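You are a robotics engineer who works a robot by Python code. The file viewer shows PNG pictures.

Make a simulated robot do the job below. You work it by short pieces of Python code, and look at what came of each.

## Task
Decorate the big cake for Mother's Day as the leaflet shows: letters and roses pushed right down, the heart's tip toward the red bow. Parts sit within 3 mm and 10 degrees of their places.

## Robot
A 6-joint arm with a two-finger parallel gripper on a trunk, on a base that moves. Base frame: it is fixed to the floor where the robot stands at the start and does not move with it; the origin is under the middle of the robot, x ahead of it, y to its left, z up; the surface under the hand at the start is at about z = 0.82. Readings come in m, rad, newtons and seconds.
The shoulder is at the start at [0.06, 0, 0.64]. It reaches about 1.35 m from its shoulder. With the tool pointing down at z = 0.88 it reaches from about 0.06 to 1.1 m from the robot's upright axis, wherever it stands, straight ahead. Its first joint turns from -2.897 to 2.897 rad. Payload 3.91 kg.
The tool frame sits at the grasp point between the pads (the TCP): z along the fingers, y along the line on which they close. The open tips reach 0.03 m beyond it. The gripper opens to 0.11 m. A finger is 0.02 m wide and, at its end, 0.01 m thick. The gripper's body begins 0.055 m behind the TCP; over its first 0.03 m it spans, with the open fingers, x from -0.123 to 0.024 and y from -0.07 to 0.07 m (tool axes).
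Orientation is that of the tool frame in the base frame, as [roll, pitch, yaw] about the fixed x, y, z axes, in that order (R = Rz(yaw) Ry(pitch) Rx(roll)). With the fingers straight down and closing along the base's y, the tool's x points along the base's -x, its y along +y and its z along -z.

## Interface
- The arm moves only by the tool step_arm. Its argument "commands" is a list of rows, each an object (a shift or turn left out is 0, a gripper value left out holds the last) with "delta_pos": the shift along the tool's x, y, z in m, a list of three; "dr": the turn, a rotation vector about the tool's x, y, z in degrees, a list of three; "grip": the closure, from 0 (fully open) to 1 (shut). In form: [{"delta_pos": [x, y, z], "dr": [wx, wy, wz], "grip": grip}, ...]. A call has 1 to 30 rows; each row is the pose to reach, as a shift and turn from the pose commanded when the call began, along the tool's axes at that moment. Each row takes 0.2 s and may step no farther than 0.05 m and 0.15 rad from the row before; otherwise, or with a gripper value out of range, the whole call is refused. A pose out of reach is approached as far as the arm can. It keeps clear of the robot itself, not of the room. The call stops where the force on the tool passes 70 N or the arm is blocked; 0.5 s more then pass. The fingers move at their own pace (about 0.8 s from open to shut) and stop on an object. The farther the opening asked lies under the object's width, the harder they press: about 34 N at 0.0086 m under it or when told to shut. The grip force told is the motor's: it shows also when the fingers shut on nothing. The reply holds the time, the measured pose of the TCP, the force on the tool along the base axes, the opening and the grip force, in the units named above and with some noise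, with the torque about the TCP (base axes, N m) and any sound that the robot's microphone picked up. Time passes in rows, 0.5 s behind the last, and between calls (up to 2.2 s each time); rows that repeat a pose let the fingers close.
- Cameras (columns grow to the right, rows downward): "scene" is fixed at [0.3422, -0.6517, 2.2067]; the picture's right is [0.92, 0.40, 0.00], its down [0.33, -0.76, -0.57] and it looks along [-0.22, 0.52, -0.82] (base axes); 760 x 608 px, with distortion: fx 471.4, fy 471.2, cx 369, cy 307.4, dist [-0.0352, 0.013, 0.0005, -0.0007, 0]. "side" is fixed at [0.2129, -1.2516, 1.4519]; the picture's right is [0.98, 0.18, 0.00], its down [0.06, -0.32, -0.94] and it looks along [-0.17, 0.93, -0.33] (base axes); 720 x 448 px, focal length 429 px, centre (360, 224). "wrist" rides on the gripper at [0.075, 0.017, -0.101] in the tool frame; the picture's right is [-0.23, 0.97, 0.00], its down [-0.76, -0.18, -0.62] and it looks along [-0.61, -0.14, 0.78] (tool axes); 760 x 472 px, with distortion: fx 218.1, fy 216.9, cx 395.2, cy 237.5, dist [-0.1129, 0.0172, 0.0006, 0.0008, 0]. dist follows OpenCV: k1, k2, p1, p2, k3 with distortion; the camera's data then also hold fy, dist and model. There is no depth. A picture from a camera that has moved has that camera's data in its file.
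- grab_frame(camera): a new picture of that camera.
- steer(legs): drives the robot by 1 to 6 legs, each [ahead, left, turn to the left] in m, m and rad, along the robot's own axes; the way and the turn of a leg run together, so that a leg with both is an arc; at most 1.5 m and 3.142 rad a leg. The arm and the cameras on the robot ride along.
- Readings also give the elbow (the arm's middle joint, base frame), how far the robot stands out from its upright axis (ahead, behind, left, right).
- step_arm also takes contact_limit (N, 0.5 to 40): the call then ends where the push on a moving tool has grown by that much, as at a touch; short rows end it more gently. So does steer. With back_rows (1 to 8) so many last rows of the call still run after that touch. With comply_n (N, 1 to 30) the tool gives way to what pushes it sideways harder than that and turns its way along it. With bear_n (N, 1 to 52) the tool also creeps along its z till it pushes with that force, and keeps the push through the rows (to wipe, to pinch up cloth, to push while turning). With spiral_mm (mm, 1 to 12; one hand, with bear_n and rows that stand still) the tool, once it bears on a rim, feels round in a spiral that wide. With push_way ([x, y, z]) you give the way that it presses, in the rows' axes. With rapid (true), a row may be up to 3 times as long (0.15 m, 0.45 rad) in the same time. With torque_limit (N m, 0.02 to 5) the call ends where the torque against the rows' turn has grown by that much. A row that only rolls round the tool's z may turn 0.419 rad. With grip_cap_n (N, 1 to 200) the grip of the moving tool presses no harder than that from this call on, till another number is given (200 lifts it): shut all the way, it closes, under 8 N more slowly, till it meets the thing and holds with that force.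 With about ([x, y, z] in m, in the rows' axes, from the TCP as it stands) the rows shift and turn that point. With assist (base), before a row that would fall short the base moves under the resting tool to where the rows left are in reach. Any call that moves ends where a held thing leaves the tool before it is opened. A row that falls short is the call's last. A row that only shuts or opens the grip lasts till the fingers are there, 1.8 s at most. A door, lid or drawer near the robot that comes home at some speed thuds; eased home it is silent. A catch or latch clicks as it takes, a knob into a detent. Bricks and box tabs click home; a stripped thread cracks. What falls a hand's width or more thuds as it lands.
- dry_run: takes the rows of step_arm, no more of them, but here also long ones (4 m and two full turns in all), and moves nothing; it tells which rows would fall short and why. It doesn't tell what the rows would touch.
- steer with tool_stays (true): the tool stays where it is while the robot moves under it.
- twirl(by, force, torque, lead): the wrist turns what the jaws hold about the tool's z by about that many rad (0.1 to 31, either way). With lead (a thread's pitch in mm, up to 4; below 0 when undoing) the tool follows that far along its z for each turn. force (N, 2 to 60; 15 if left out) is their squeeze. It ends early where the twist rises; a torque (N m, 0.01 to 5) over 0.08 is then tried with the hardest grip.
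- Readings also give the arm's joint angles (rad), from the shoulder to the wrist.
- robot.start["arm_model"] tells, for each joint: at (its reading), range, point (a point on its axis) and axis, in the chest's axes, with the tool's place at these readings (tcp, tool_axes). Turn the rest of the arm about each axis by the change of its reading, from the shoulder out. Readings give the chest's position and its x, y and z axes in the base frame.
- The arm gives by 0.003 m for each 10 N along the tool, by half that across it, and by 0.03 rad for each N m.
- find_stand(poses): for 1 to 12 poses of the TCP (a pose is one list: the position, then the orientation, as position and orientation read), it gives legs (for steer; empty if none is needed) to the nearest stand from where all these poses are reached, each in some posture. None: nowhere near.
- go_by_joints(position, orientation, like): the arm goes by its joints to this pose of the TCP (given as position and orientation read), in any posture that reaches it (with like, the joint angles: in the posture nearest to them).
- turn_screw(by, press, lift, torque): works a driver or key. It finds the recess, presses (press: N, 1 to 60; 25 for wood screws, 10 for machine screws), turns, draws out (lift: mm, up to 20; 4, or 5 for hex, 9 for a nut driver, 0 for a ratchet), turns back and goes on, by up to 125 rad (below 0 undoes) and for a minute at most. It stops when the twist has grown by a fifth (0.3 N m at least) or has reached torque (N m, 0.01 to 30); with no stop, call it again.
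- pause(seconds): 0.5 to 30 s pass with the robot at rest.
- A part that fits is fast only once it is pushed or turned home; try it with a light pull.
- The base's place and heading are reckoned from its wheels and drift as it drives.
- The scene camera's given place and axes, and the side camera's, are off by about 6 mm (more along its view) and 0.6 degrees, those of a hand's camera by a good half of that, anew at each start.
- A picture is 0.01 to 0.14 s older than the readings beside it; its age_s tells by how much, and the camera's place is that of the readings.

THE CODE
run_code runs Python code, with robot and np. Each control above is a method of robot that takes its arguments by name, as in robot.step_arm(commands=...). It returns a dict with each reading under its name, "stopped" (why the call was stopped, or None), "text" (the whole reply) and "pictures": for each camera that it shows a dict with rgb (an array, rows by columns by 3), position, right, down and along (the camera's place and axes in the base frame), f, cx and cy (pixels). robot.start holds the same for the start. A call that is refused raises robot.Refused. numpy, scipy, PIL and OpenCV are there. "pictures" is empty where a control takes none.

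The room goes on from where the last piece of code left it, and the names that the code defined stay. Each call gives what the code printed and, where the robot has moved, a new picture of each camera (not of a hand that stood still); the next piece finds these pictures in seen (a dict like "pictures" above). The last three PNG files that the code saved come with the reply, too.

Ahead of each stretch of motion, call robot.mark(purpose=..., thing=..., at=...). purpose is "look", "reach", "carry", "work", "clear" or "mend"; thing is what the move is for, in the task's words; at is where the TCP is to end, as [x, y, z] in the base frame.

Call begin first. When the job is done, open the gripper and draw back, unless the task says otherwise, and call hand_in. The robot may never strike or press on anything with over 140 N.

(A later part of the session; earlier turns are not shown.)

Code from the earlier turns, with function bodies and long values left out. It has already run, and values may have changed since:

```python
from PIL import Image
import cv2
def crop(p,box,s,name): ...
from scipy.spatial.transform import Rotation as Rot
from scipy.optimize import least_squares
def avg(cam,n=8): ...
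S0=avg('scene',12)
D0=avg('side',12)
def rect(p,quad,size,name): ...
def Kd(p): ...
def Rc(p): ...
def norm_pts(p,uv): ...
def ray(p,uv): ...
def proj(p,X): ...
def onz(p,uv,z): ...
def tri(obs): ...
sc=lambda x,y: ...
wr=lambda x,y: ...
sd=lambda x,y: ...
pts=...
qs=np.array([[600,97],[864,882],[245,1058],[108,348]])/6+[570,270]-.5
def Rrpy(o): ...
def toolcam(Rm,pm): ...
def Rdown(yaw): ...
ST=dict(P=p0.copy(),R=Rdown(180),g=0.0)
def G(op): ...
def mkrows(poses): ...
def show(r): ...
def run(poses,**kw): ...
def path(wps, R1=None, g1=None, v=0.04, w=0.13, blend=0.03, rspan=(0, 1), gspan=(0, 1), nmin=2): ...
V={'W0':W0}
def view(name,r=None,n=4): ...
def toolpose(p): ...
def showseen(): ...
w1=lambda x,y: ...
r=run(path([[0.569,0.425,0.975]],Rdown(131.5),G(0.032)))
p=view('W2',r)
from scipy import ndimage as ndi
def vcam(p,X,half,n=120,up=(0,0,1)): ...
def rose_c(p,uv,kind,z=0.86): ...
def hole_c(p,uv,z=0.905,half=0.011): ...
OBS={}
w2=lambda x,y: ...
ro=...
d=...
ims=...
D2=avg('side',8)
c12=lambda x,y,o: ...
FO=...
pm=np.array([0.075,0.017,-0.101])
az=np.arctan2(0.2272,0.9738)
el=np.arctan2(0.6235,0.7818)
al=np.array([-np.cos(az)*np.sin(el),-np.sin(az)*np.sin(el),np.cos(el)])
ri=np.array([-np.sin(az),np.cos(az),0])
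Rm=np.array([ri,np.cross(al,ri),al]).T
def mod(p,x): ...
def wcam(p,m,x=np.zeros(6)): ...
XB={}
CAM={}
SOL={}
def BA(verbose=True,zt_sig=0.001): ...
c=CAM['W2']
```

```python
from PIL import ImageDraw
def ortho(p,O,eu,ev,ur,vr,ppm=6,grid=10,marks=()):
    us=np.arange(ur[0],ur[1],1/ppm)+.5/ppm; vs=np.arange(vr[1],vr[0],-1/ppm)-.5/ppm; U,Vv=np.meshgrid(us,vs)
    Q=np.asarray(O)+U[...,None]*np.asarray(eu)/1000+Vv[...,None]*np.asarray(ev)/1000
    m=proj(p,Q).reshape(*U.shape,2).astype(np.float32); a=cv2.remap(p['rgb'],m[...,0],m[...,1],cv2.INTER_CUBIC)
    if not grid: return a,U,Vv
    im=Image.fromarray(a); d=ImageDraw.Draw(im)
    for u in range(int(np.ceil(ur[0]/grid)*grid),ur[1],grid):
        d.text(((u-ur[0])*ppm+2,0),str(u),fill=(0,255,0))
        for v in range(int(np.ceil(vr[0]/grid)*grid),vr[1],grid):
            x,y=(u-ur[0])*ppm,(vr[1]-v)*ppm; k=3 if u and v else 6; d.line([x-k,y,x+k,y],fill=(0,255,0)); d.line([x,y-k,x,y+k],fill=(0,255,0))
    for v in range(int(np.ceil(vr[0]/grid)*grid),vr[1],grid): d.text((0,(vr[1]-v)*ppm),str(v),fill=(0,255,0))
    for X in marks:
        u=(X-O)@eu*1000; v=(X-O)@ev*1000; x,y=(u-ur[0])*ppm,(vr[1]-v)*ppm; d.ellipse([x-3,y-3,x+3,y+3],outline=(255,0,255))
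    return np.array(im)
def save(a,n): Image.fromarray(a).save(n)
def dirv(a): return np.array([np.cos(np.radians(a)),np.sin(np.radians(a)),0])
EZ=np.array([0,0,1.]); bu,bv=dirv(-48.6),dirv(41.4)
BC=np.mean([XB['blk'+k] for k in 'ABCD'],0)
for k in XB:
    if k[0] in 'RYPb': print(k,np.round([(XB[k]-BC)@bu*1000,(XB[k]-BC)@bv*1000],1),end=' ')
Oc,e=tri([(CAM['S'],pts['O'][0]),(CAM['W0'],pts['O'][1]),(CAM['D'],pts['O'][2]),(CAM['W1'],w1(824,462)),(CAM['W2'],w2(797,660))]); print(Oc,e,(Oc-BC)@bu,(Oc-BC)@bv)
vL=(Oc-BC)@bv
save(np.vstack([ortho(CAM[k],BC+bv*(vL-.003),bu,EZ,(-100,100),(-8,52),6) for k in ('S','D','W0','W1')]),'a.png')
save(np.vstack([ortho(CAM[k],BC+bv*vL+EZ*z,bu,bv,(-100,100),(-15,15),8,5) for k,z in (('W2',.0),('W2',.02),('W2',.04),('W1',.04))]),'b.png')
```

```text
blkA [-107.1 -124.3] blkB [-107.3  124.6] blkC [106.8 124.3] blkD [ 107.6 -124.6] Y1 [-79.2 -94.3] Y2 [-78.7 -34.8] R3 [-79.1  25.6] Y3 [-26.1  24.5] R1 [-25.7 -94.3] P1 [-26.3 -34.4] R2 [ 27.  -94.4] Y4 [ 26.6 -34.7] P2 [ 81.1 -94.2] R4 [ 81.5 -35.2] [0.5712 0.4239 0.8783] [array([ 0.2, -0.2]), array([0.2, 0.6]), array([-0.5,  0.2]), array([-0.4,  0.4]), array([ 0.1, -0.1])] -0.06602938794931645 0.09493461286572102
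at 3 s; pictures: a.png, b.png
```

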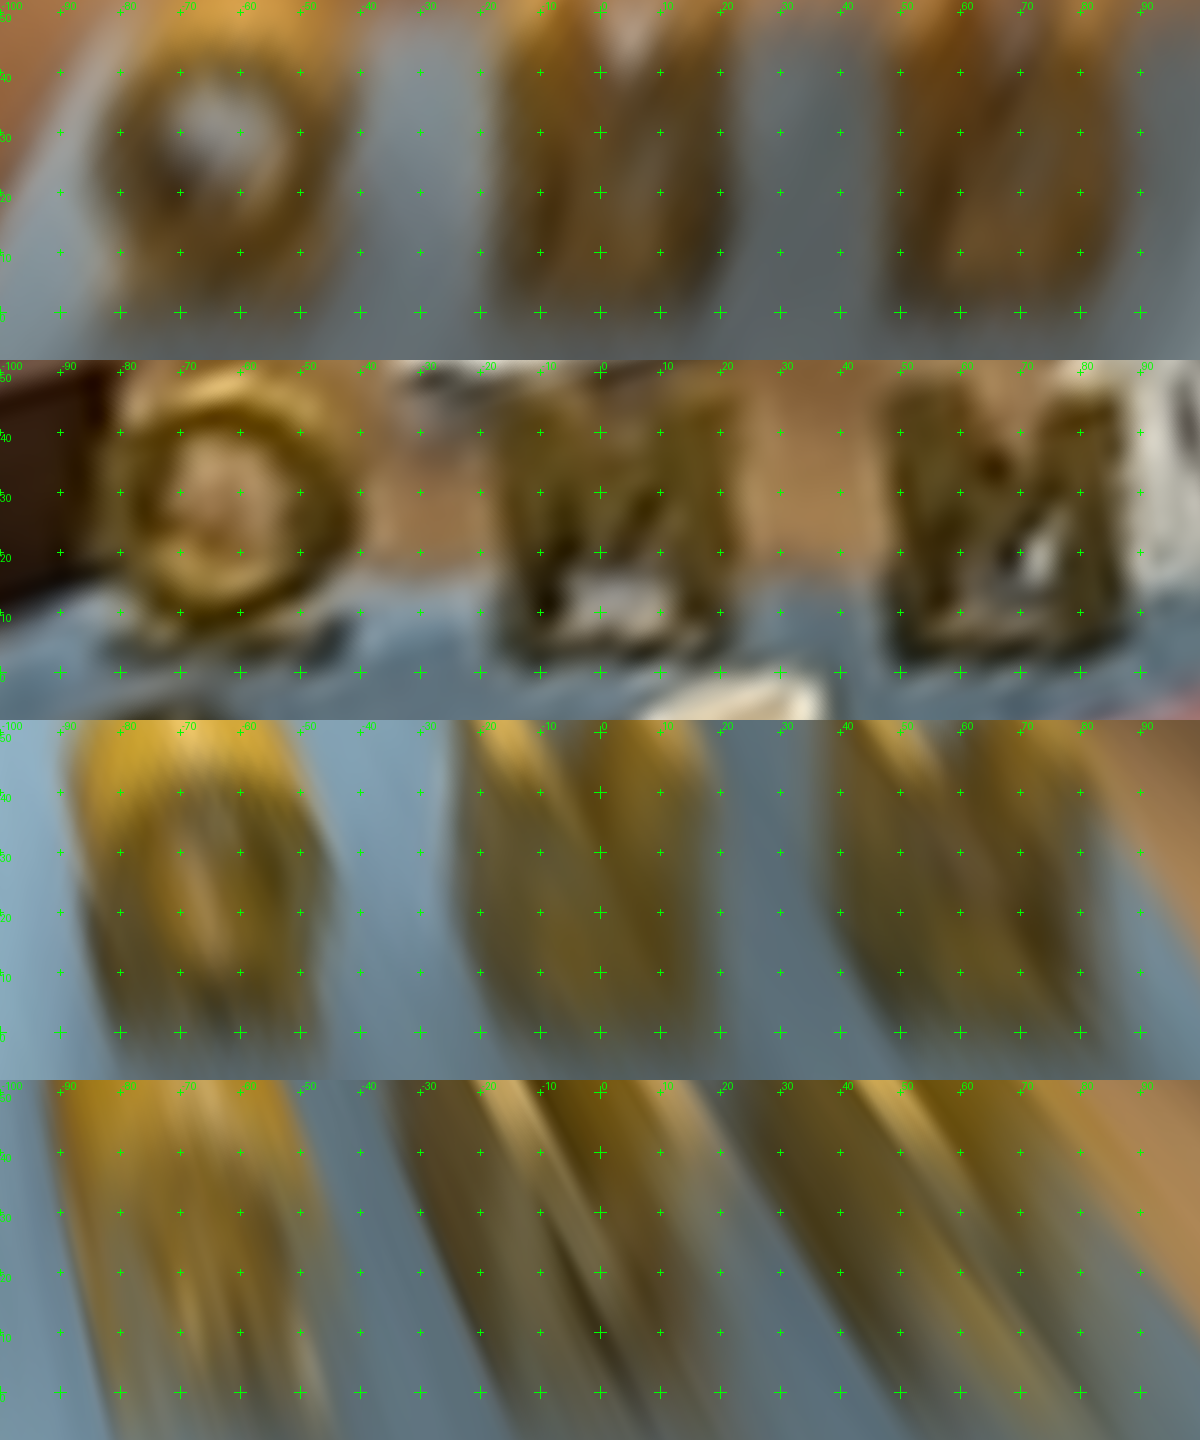

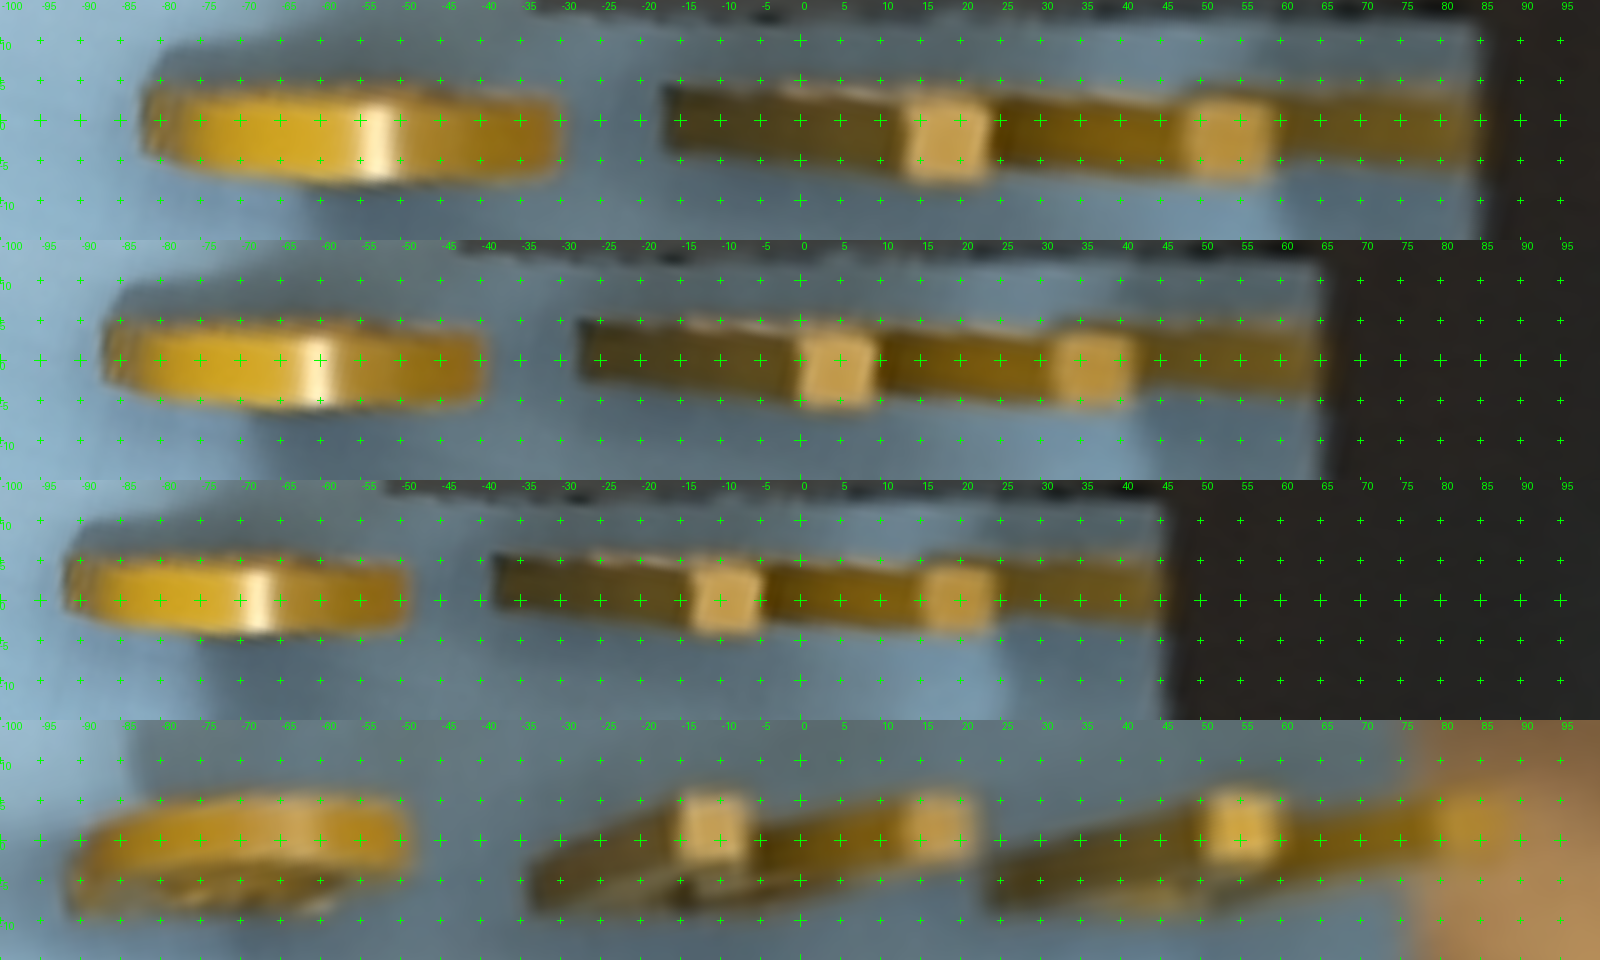

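```python
LET={k:BC+bu*u+bv*0.0952 for k,u in (('O',-.0648),('Ma',.0003),('Mb',.0653))}
ST['P']=CAM['W2']['tP'].copy()
T=LET['O']+EZ*(0.016+0.03); print(T)
robot.mark(purpose='reach',thing='letter O',at=T.tolist())
r=run(path([T+EZ*0.04,T],Rdown(131.4),v=0.022))
p=view('W3',r)
crop(p,(300,100,500,280),6,'a.png')
crop(avg('side',4),(490,170,580,270),10,'b.png')
showp=lambda p:print('now',toolpose(p)[0],np.round((toolpose(p)[0]-ST['P'])*1000,1),np.round(np.degrees(Rot.from_matrix(toolpose(p)[1]@ST['R'].T).as_rotvec()),2))
showp(p)
```

```text
[0.5722 0.4231 0.898 ]
t 5.0 stop None pos [0.572, 0.4257, 0.899] d_mm [-0.2  2.6  1. ] drot [ 0.02 -0.03  0.09] F [-0.8, -1.0, 1.1] T [0.0, 0.02, -0.01] op 0.0319 gf 0.0 {}
now [0.5733 0.4255 0.8988] [1.1 2.4 0.7] [0.03 0.02 0.15]
at 5 s; pictures: scene, wrist, side, a.png, b.png
```

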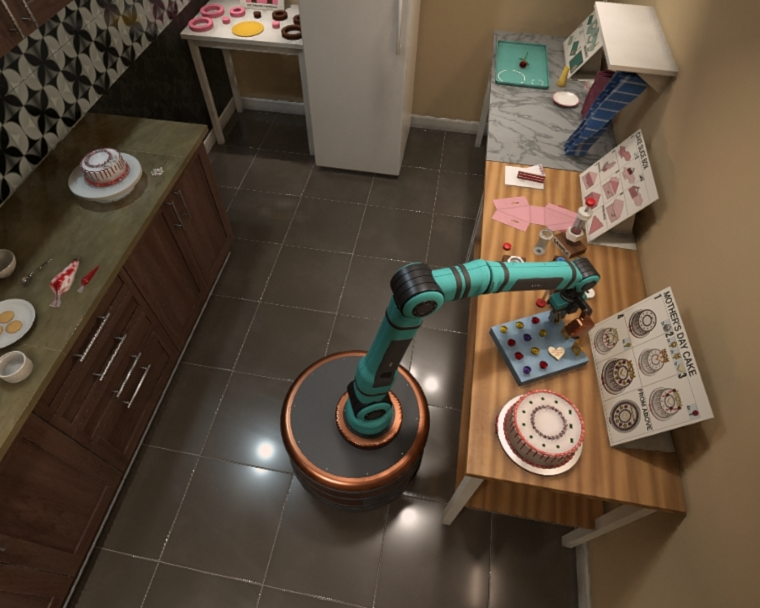

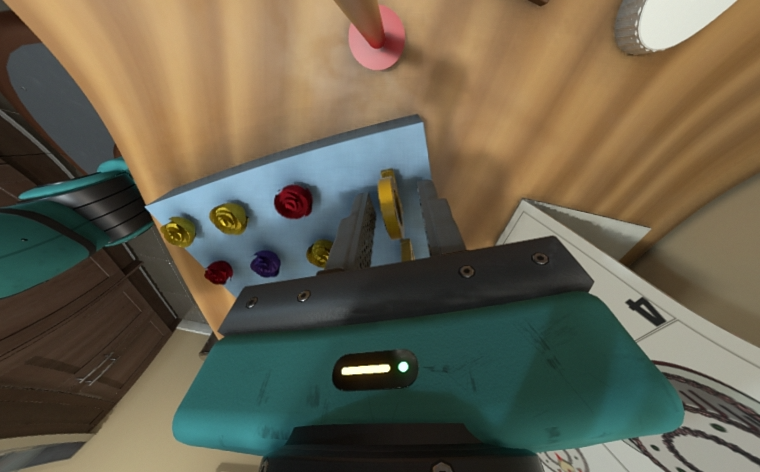

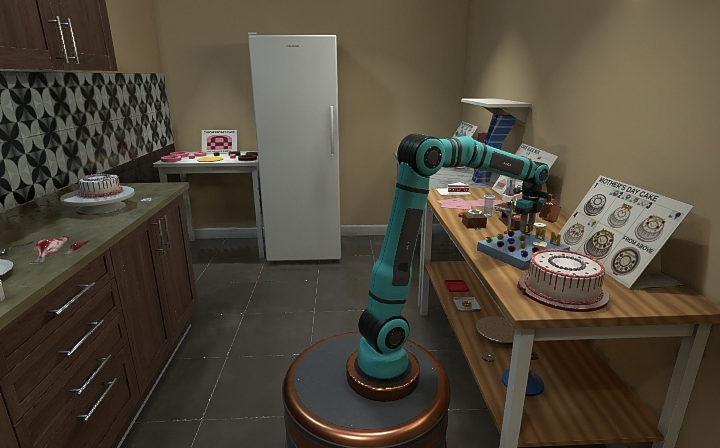

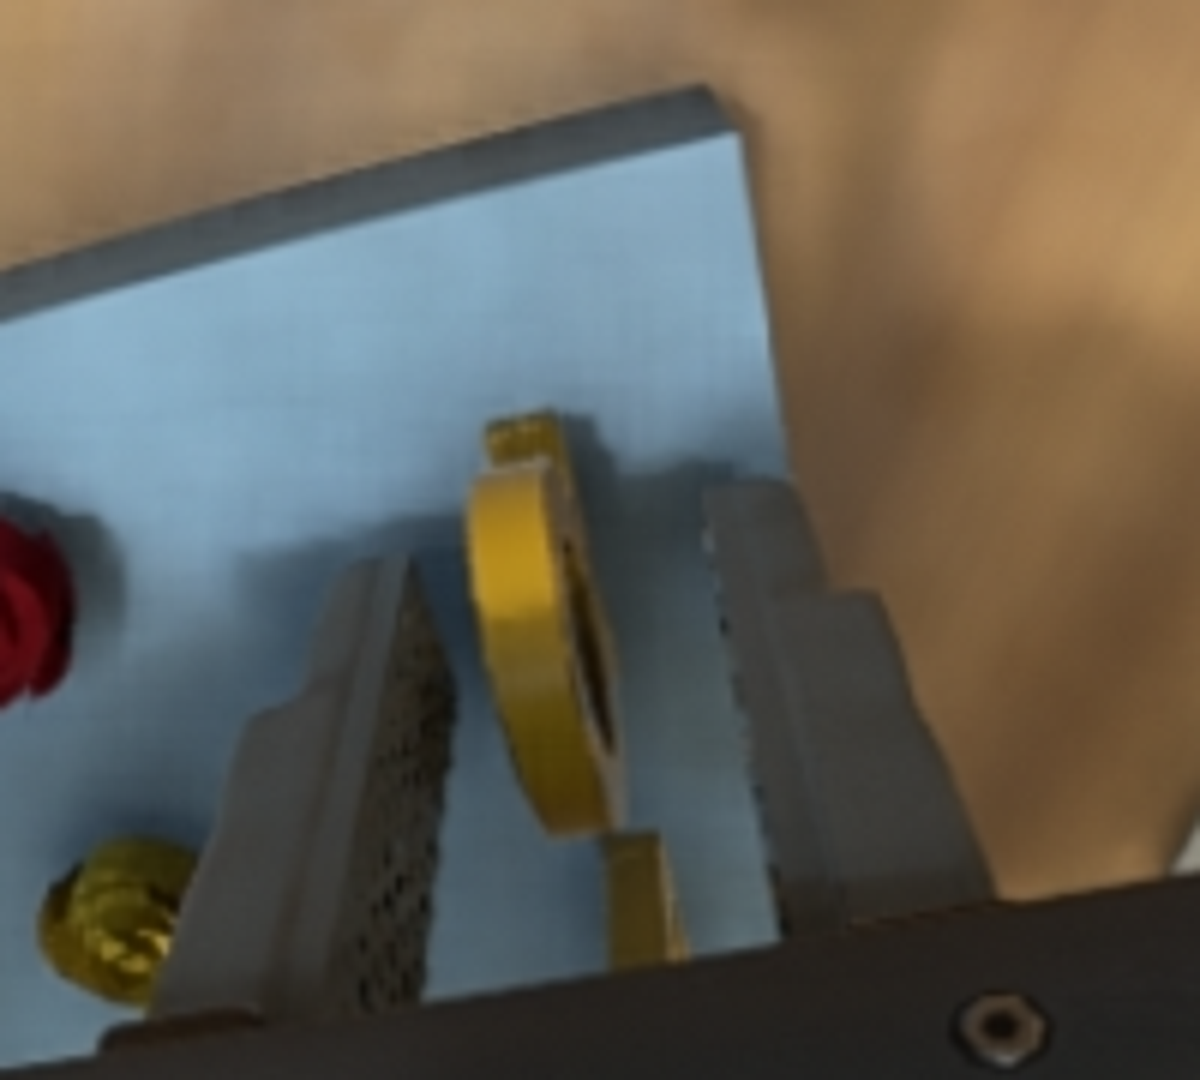

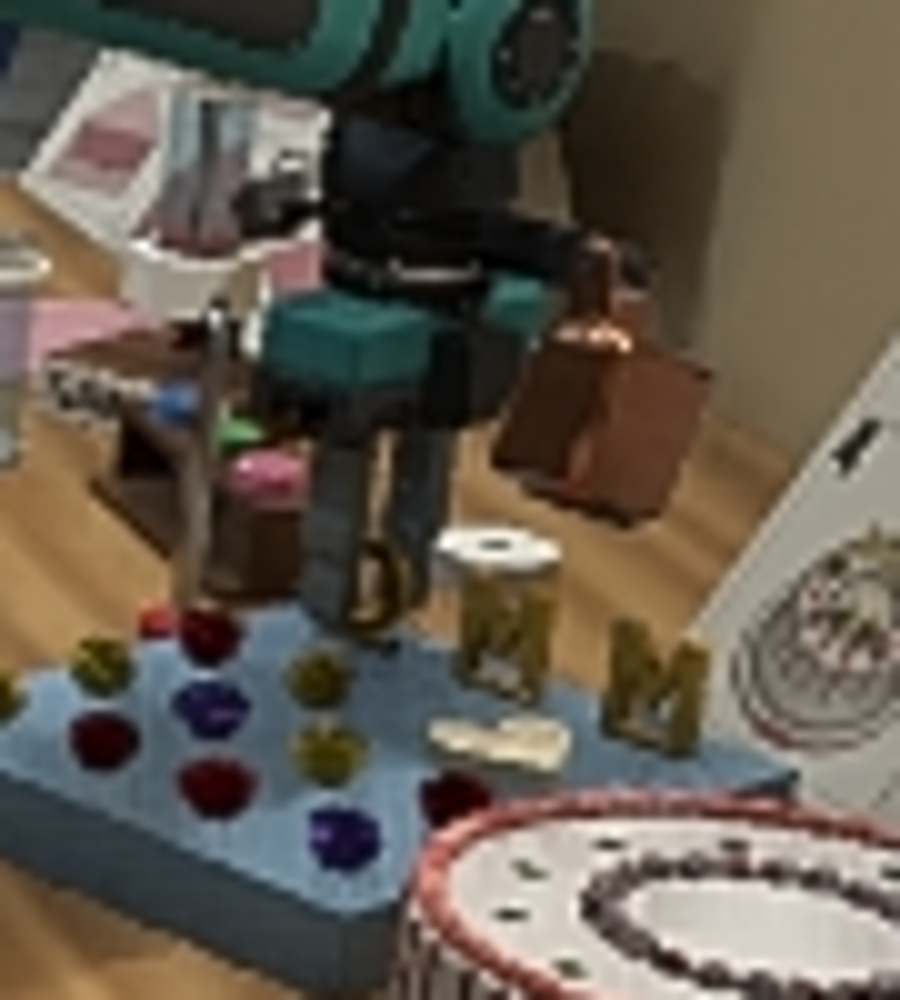

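```python
showseen()
def addroses(vn,ks,sig=0.7):
    c=wcam(V[vn],SOL['m'])
    for k in ks:
        u=proj(c,XB[k])[0]; cc,dia=rose_c(c,u,k[0],XB[k][2]); print(k,np.round(cc-u,1),round(dia*1000,1),end=' | ')
        if np.linalg.norm(cc-u)<3 and .0205<dia<.027: OBS[vn,k]=(cc,sig)
addroses('W3',['R3','Y2','P1'])
OBS['W3','blkB']=(np.array([739,131])/6+[300,100]-.5,.5)
BA(False)
print(CAM['W3']['tP'],XB['blkB'])
EX=np.array([1.,0,0]); EY=np.array([0,1.,0])
def tcam(p):
    q=dict(SOL['tc']); q['rgb']=p['rgb']; return q
def overlay(p,polys,box,s):
    im=Image.fromarray(p['rgb']).crop(box); im=im.resize((im.width*s,im.height*s),Image.BICUBIC); d=ImageDraw.Draw(im)
    for Q in polys:
        u=(proj(p,Q)+.5-box[:2])*s; d.line([tuple(a) for a in u],fill=(0,255,0))
    return np.array(im)
def letter_model(kind,x,y,zb,hw=.0175,H=.0465):
    P_=[]
    for s_ in (-.004,.004):
        if kind=='O':
            t=np.linspace(0,2*np.pi,50); P_.append(np.c_[x+.0195*np.cos(t),0*t+y+s_,zb-.026+.021*np.sin(t)])
            P_.append(np.array([[x+a,y+s_,zb-b] for a,b in ((hw,0),(hw,.005),(-hw,.005),(-hw,0),(hw,0))]))
        else: P_.append(np.array([[x+a,y+s_,zb-b] for a,b in ((hw,0),(hw,H),(-hw,H),(-hw,0),(hw,0))]))
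    for a,b in ([(hw,0),(hw,.005)] if kind=='O' else [(hw,0),(hw,H),(-hw,H)]): P_.append(np.array([[x+a,y-.004,zb-b],[x+a,y+.004,zb-b]]))
    return P_
c=CAM['W3']; l=c['tR'].T@(LET['O']-c['tP']); print(l)
save(overlay(tcam(V['W3']),letter_model('O',*l),(350,155,440,255),10),'a.png')
```

```text
seen [0.5733 0.4255 0.8988] [1.1 2.4 0.7] [0.03 0.02 0.15]
R3 [0.2 0.3] 24.8 | Y2 [ 0.5 -0.1] 25.3 | P1 [ 0.3 -0.5] 24.5 | cost 25.328262975006417 160
S [-0.0024  0.0058 -0.0078  0.0057 -0.0002  0.003 ] D [ 0.0005 -0.0087 -0.0015  0.0017  0.0067 -0.0018]
mount [-0.0047 -0.0013 -0.0016 -0.0042 -0.0034 -0.003 ] [0.0004 0.0004 0.001  0.0021 0.0023 0.0021] [0.0093 0.0299]
[0.5732 0.4255 0.8988] [0.5663 0.4747 0.8517]
[-0.0011 -0.0023  0.0467]
at 5 s; pictures: a.png
```

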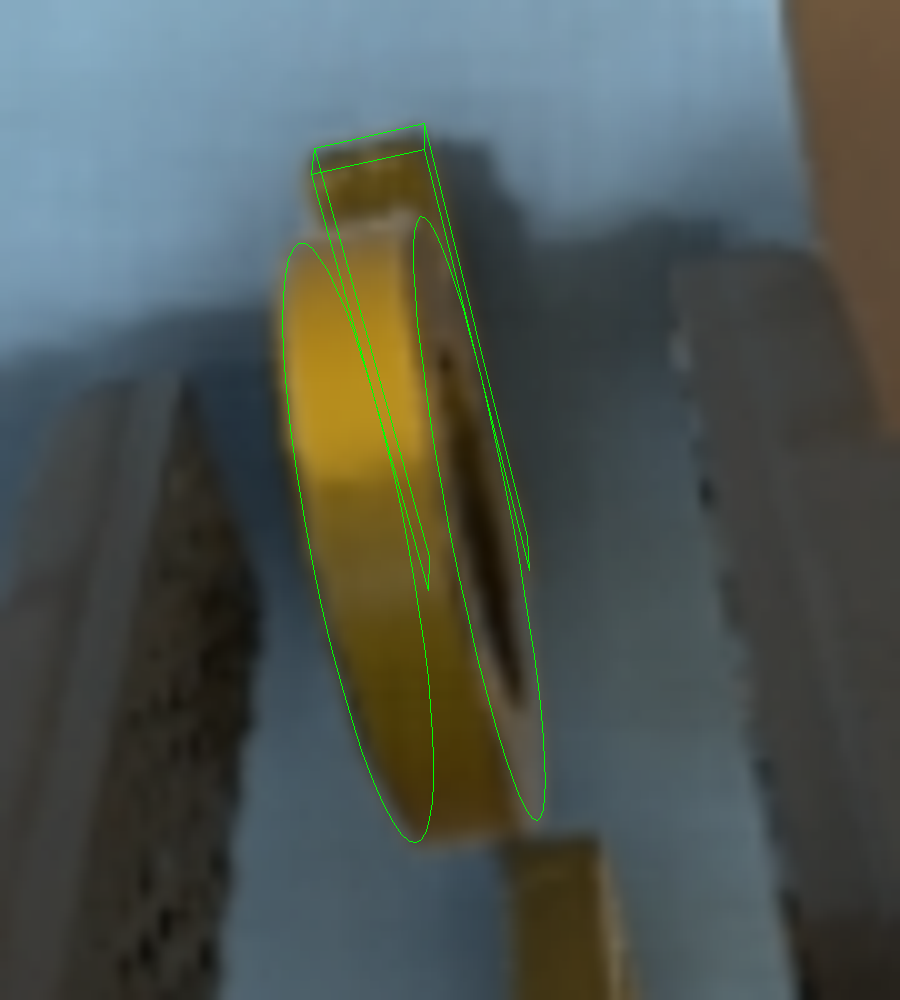

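```python
ST['P']=np.array([0.5730,0.4257,0.8984])
T=ST['P']+ST['R']@np.array([-.0015,-.0026,0])
r=run([((ST['P']+T)/2,ST['R'],G(.026)),(T,ST['R'],G(.02)),(T,ST['R'],G(.014)),(T,ST['R'],1.0)],grip_cap_n=18)
print(r['text'])
p=view('W4',r); showp(p)
save(overlay(tcam(p),letter_model('O',0,0,.0467),(350,155,440,255),10),'a.png')
```

```text
t 6.3 stop None pos [0.5723, 0.4222, 0.8997] d_mm [ 0.3 -0.7  1.3] drot [-0.18  0.12  0.09] F [-1.1, 1.0, 0.0] T [0.03, 0.04, 0.03] op 0.0079 gf 20.3 {'mean force': [-0.19, -0.03, 0.04]}
clock: 6.3
position: [0.5723, 0.4222, 0.8997]
orientation: [-3.138, 0.001, 2.295]
force: [-1.1, 1.0, 0.0]
mean force: [-0.19, -0.03, 0.04]
torque: [0.03, 0.04, 0.03]
opening: 0.0079
grip_force: 20.3
joint angles: [-0.691, 0.131, 0.0, 1.735, -0.002, 1.276, 1.538]
elbow: [0.1567, 0.0793, 1.2241]
joints allow a turn about the tool's z of: [1.396, -4.538]
robot x, y, heading: [0.0023, 0.0, -0.003]
stands out: [0.672, 0.305, 0.515, 0.305]
chest position: [0.0614, 0.0013, 0.6395]
chest axes: [[1.0, 0.0, -0.003], [0.0, 1.0, -0.0017], [0.003, 0.0017, 1.0]]
now [0.5711 0.4243 0.8983] [-0.9  1.4 -0.1] [-0.09  0.13  0.08]
at 6 s; pictures: scene, wrist, side, a.png
```

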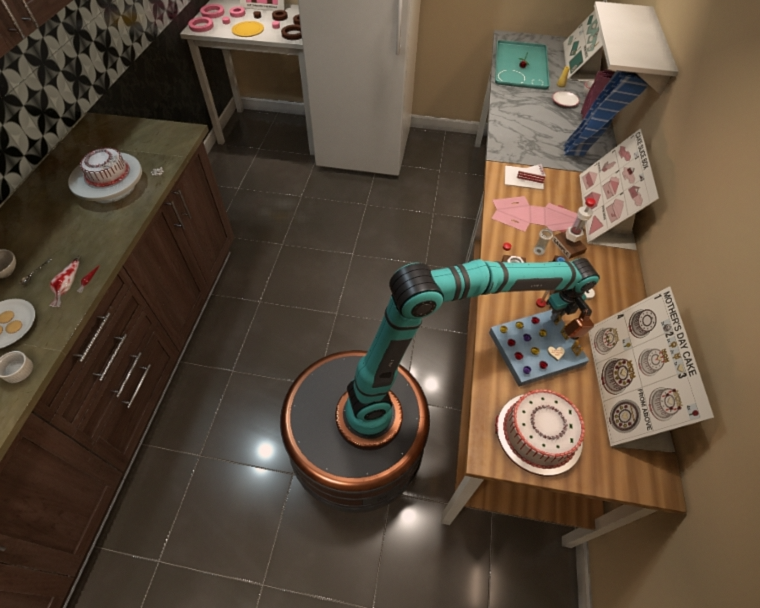

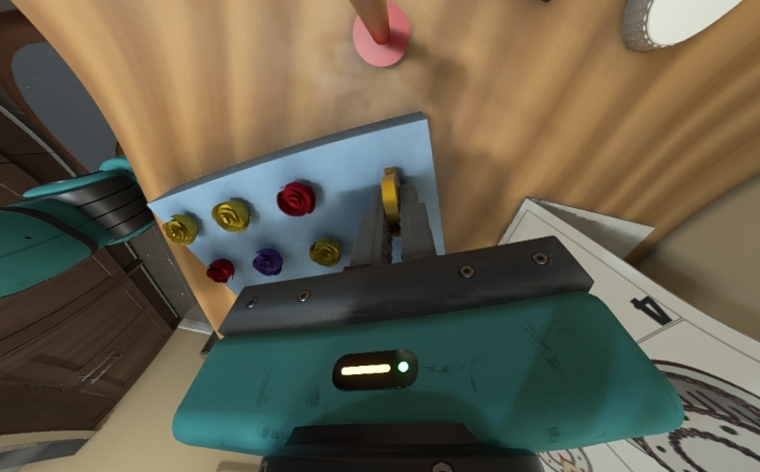

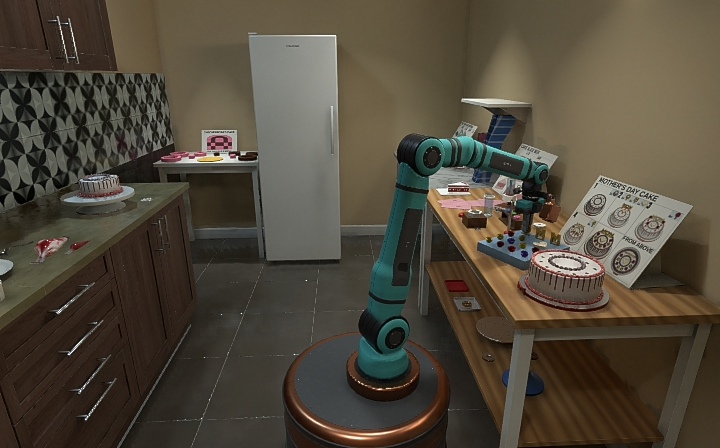

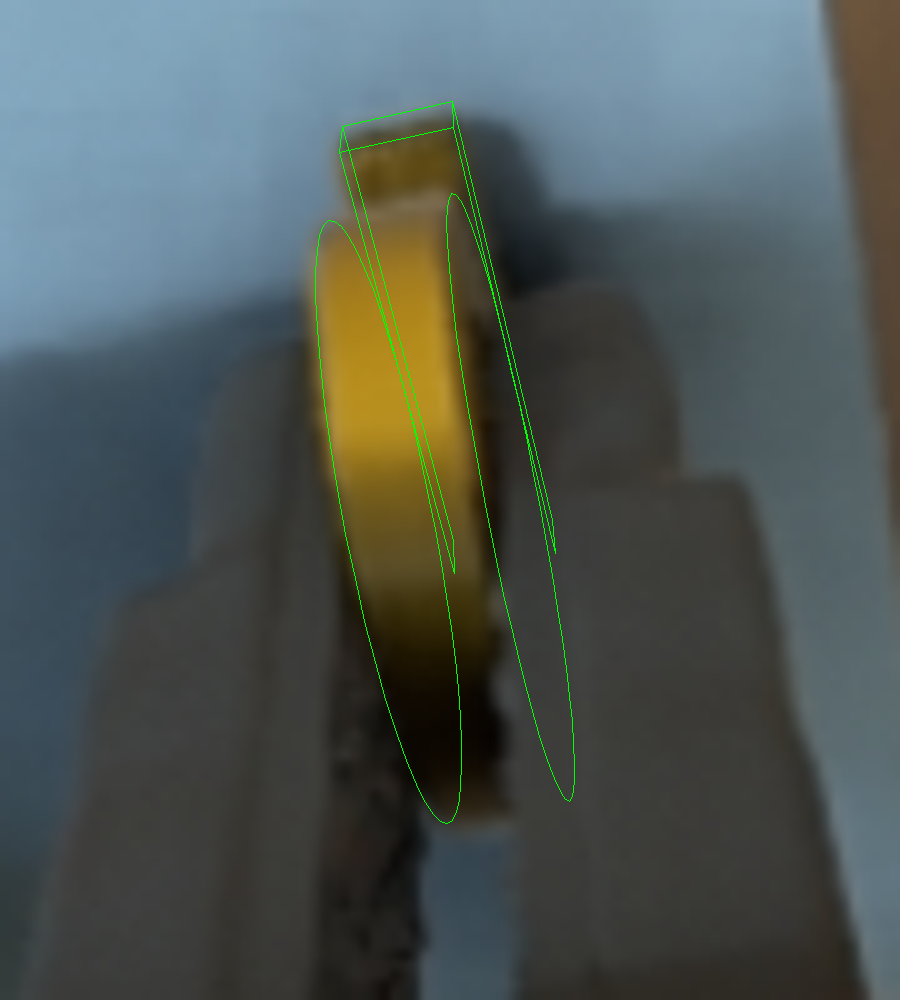

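```python
def view(name,r=None,n=4):
    p=avg('wrist',n); p['cmd']=dict(ST)
    if r is not None:
        p['r']={k:v for k,v in r.items() if k!='pictures'}
    V[name]=p; showp(p); return p
GR={'O':ST['P'].copy()}
a=XB['s1']-XB['s3']; yawL=np.degrees(np.arctan2(a[1],a[0])); print(yawL)
T=XB['s2'].copy(); robot.mark(purpose='carry',thing='letter O',at=(T+EZ*.0467).tolist())
T[2]=1.035; U=ST['P'].copy(); U[2]=1.035
r=run(path([U,T],Rdown(yawL),v=0.036,blend=0.06,rspan=(0.3,0.95)))
p=view('W5',r)
crop(p,(220,60,480,270),6,'a.png')
D5=avg('side',8); crop(D5,(540,190,630,290),10,'b.png')
```

```text
102.87278139821582
t 11.5 stop None pos [0.6774, 0.0324, 1.0345] d_mm [ 0.2 -0.9 -0.5] drot [ 0.18  0.   -0.14] F [1.0, -1.1, -0.3] T [0.02, -0.02, -0.02] op 0.0079 gf 20.8 {}
now [0.6762 0.0333 1.0355] [-1.  -0.   0.5] [ 0.06  0.09 -0.19]
at 12 s; pictures: scene, wrist, side, a.png, b.png
```

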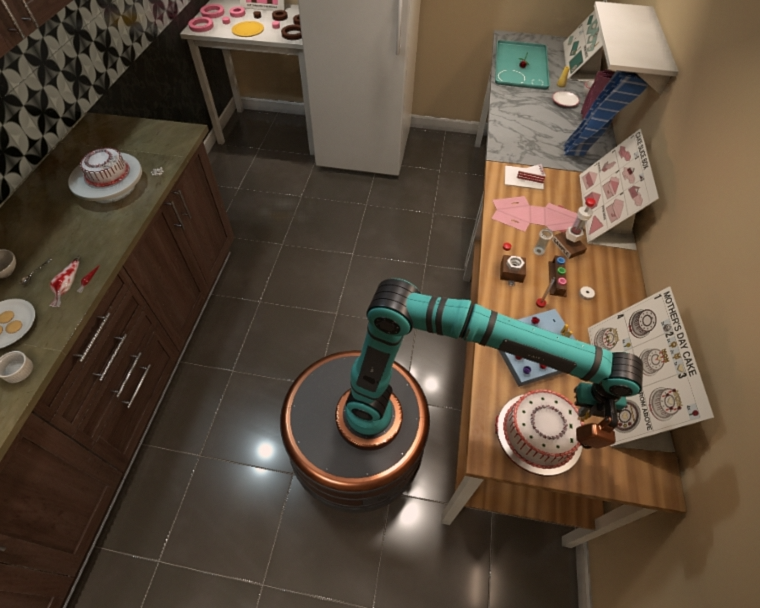

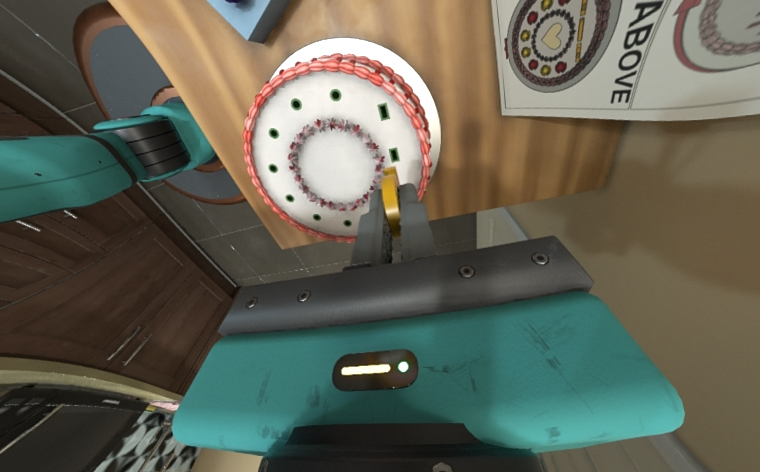

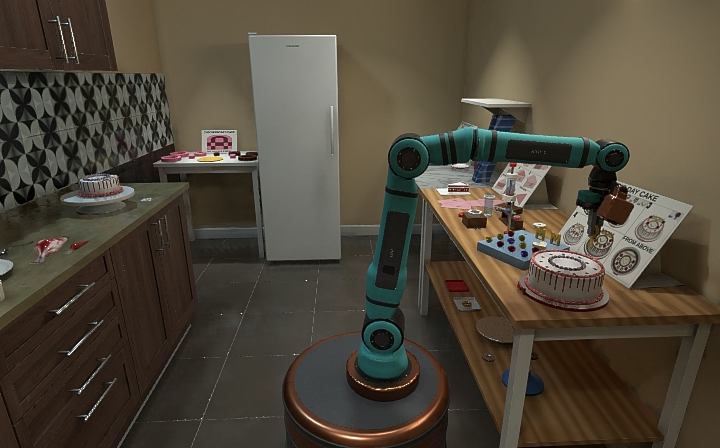

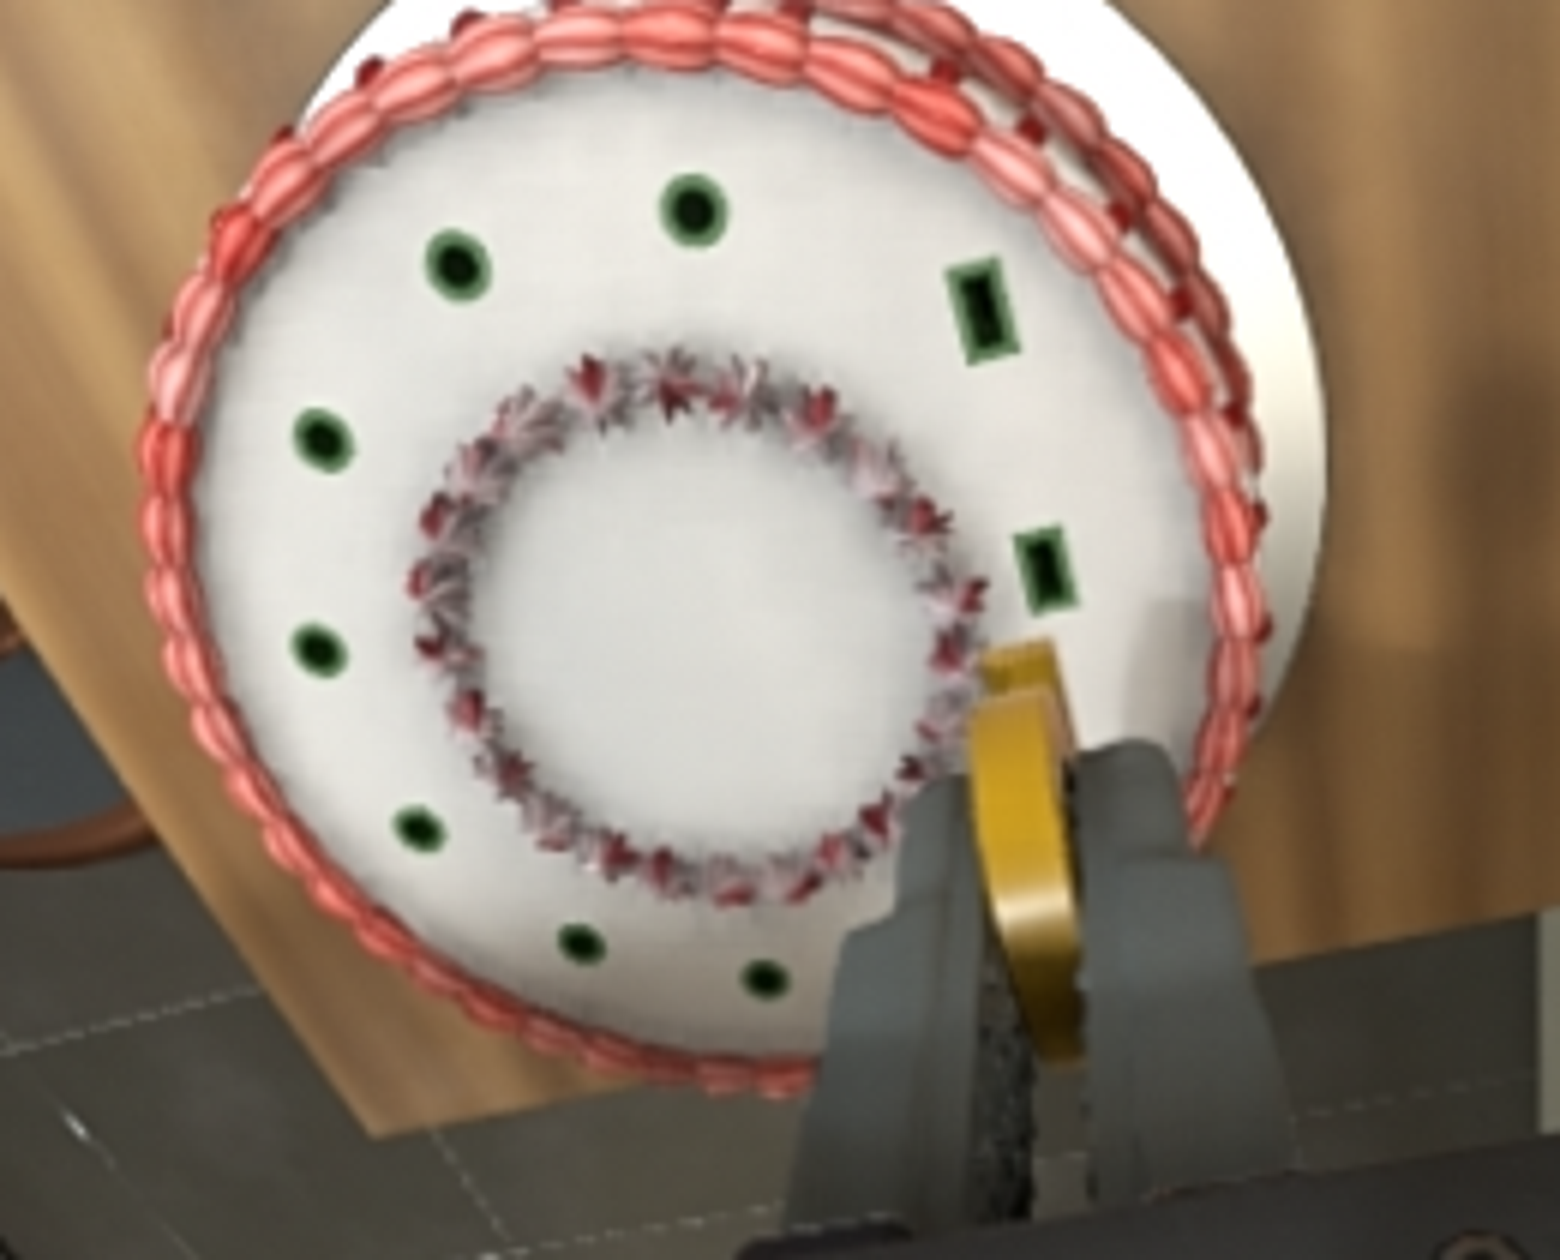

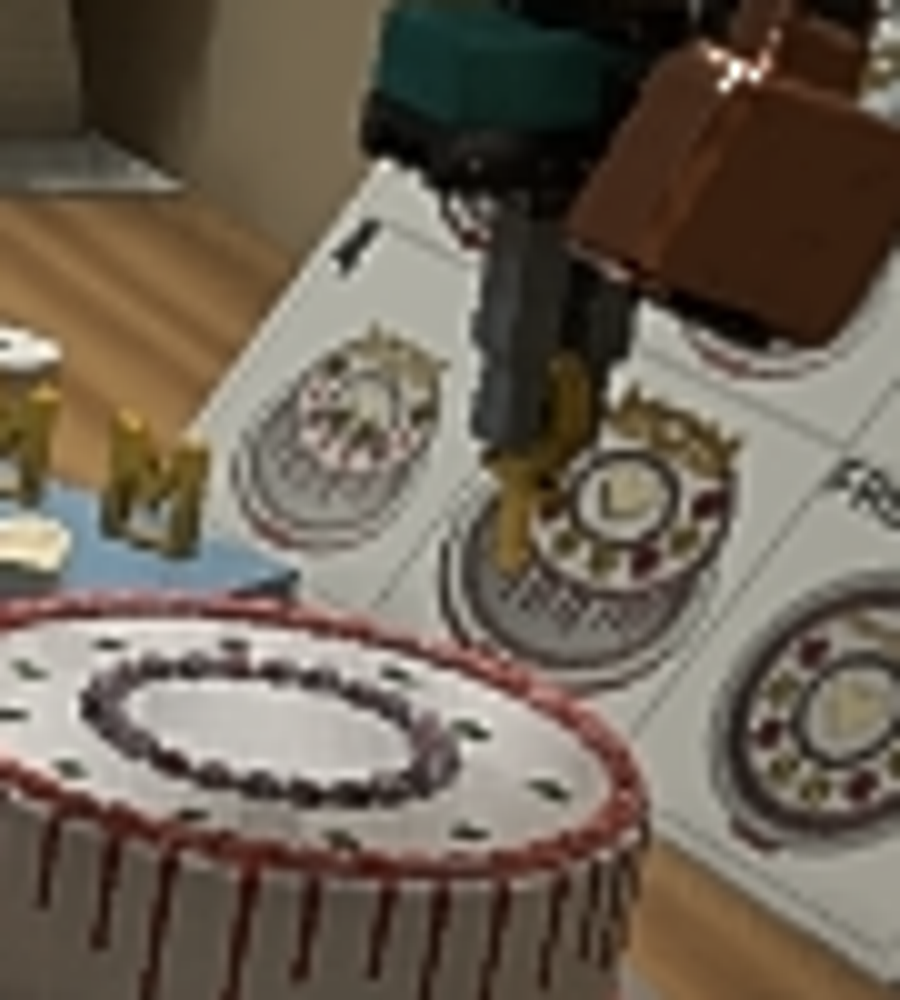

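```python
def toolpose(p):
    R=Rc(p)@Rm.T; P_=p['position']-R@pm
    if 'r' in p and 'tP' not in p:
        R2=Rrpy(p['r']['orientation']); P_=(P_+np.array(p['r']['position']))/2; R=Rot.from_matrix([R,R2]).mean().as_matrix()
    return P_,R
_tp={}
def wcam(p,m,x=np.zeros(6)):
    if 'tp0' not in p: p['tp0']=toolpose(p)
    P_,R_=p['tp0']; P_=P_+x[:3]*1.3; R_=Rot.from_rotvec(x[3:]*0.8).as_matrix()@R_
    R=R_@Rot.from_rotvec(m[3:]).as_matrix()@Rm; q=dict(p); q.update(position=P_+R_@(pm+m[:3]),right=R[:,0],down=R[:,1],along=R[:,2],tP=P_,tR=R_); return q
def hole_c2(p,uv,z,half=0.011):
    for it in range(3):
        X=onz(p,uv,z)[0]; s=np.linspace(-half,half,89); U,Vv=np.meshgrid(s,s); Q=X+np.dstack([U,Vv,0*U])
        m=proj(p,Q).reshape(89,89,2).astype(np.float32); im=cv2.remap(p['rgb'][...,0].astype(np.float32),m[...,0],m[...,1],cv2.INTER_LINEAR)
        rr=np.hypot(U,Vv); bg=np.median(im[(rr>half*.85)&(rr<half)])
        w=np.clip(((bg-im)/bg-0.2)/0.15,0,1)*(rr<half*.92); l,_=ndi.label(w>0); k=l[np.unravel_index(np.argmin(im+1000*(rr>half*.4)),im.shape)]; w=w*(l==k)
        uv=proj(p,(Q*w[...,None]).sum((0,1))/w.sum())[0]
    return uv,w.sum()*(2*half/88*1000)**2
def addholes(vn,ks,sig=0.15):
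    c=wcam(V[vn],SOL['m'])
    for k in ks:
        u=proj(c,XB[k])[0]; cc,ar=hole_c2(c,u,XB[k][2],.011 if k[0]=='s' else .009); ok=np.linalg.norm(cc-u)<4 and (75<ar<115 if k[0]=='h' else 125<ar<180)
        print(k,np.round(cc-u,1),round(ar),'' if ok else 'REJ',end=' | ')
        if ok: OBS[vn,k]=(cc,sig)
    print()
HK=['h%d'%i for i in range(1,9)]
addholes('W5',HK+['s1','s2'])
addroses('W4',['R3','Y2','P1','Y3'])
BA()
CC=np.mean([XB['h1'],XB['h8']],0)
def circ():
    H=np.array([XB[k] for k in HK]); s=least_squares(lambda x:np.hypot(*(H[:,:2]-x[:2]).T)-x[2],[.61,.02,.07]); C=np.r_[s.x[:2],H[:,2].mean()]
    ang=np.degrees(np.arctan2(*(H[:,:2]-C[:2]).T[::-1]))%360; print('centre',C,s.x[2],np.round(s.fun*1000,2),np.round(ang,1),ang.mean()); return C,ang.mean()
CC,bowA=circ()
save(ortho(CAM['W5'],CC,dirv(bowA+90),dirv(bowA+180),(-110,110),(-140,110),5,marks=[XB[k] for k in HK+['s1','s2','s3']]),'a.png')
crop(V['W5'],(480,0,660,120),6,'b.png')
c=CAM['W5']; d=dict(CAM['D']); d['rgb']=D5['rgb']
save(np.hstack([ortho(d,c['tP'],c['tR'][:,1],EZ,(-40,40),(-100,0),10),overlay(tcam(V['W5']),letter_model('O',0,0,.0467),(350,155,440,255),10)]),'c.png')
```

```text
h1 [-1.4  0.8] 85  | h2 [-0.8  0.9] 87  | h3 [-0.9  0.5] 87  | h4 [-0.7  0.3] 88  | h5 [-0.9  0.2] 87  | h6 [-0.9  0.4] 87  | h7 [-0.9  0. ] 88  | code16:18: RuntimeWarning: invalid value encountered in divide
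  uv=proj(p,(Q*w[...,None]).sum((0,1))/w.sum())[0]
code16:17: RuntimeWarning: invalid value encountered in divide
  w=np.clip(((bg-im)/bg-0.2)/0.15,0,1)*(rr<half*.92); l,_=ndi.label(w>0); k=l[np.unravel_index(np.argmin(im+1000*(rr>half*.4)),im.shape)]; w=w*(l==k)
Traceback (most recent call last):
  File "code16", line 28, in <module>
    addholes('W5',HK+['s1','s2'])
    ~~~~~~~~^^^^^^^^^^^^^^^^^^^^^
  File "code16", line 24, in addholes
    print(k,np.round(cc-u,1),round(ar),'' if ok else 'REJ',end=' | ')
                             ~~~~~^^^^
ValueError: cannot convert float NaN to integer
at 12 s; pictures: none, as the robot has not moved
```

```python
def hole_c2(p,uv,z,half=0.011):
    for it in range(3):
        X=onz(p,uv,z)[0]; s=np.linspace(-half,half,89); U,Vv=np.meshgrid(s,s); Q=X+np.dstack([U,Vv,0*U])
        m=proj(p,Q).reshape(89,89,2).astype(np.float32); im=cv2.remap(p['rgb'][...,0].astype(np.float32),m[...,0],m[...,1],cv2.INTER_LINEAR)
        rr=np.hypot(U,Vv); bg=np.median(im[(rr>half*.85)&(rr<half)])+1e-3
        w=np.clip(((bg-im)/bg-0.2)/0.15,0,1)*(rr<half*.92); l,_=ndi.label(w>0); k=l[np.unravel_index(np.argmin(im+1000*(rr>half*.4)),im.shape)]; w=w*(l==k)
        if w.sum()<1: return uv,0
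        uv=proj(p,(Q*w[...,None]).sum((0,1))/w.sum())[0]
    return uv,w.sum()*(2*half/88*1000)**2
c=wcam(V['W5'],SOL['m'])
for k in HK+['s1','s2','s3']: print(k,XB[k],(proj(c,XB[k])[0]+.5-[220,60])*6)
```

```text
h1 [0.624  0.0913 0.9093] [702.3982 206.6808]
h2 [0.5849 0.0856 0.9093] [462.6984 261.7627]
h3 [0.555  0.06   0.9093] [328.5317 438.1263]
h4 [0.5424 0.0228 0.9092] [324.0074 649.5744]
h5 [ 0.5513 -0.0153  0.9093] [425.2981 829.5573]
h6 [ 0.5789 -0.0433  0.9093] [587.8923 943.8868]
h7 [ 0.6166 -0.0533  0.9092] [771.0484 980.6625]
h8 [ 0.6541 -0.0417  0.9092] [943.5281 933.1099]
s1 [0.6676 0.076  0.9092] [990.9277 305.8177]
s2 [0.6772 0.0333 0.9094] [1053.4188  570.8596]
s3 [ 0.6868 -0.0083  0.9093] [1104.6923  785.9997]
at 12 s; pictures: none, as the robot has not moved
```

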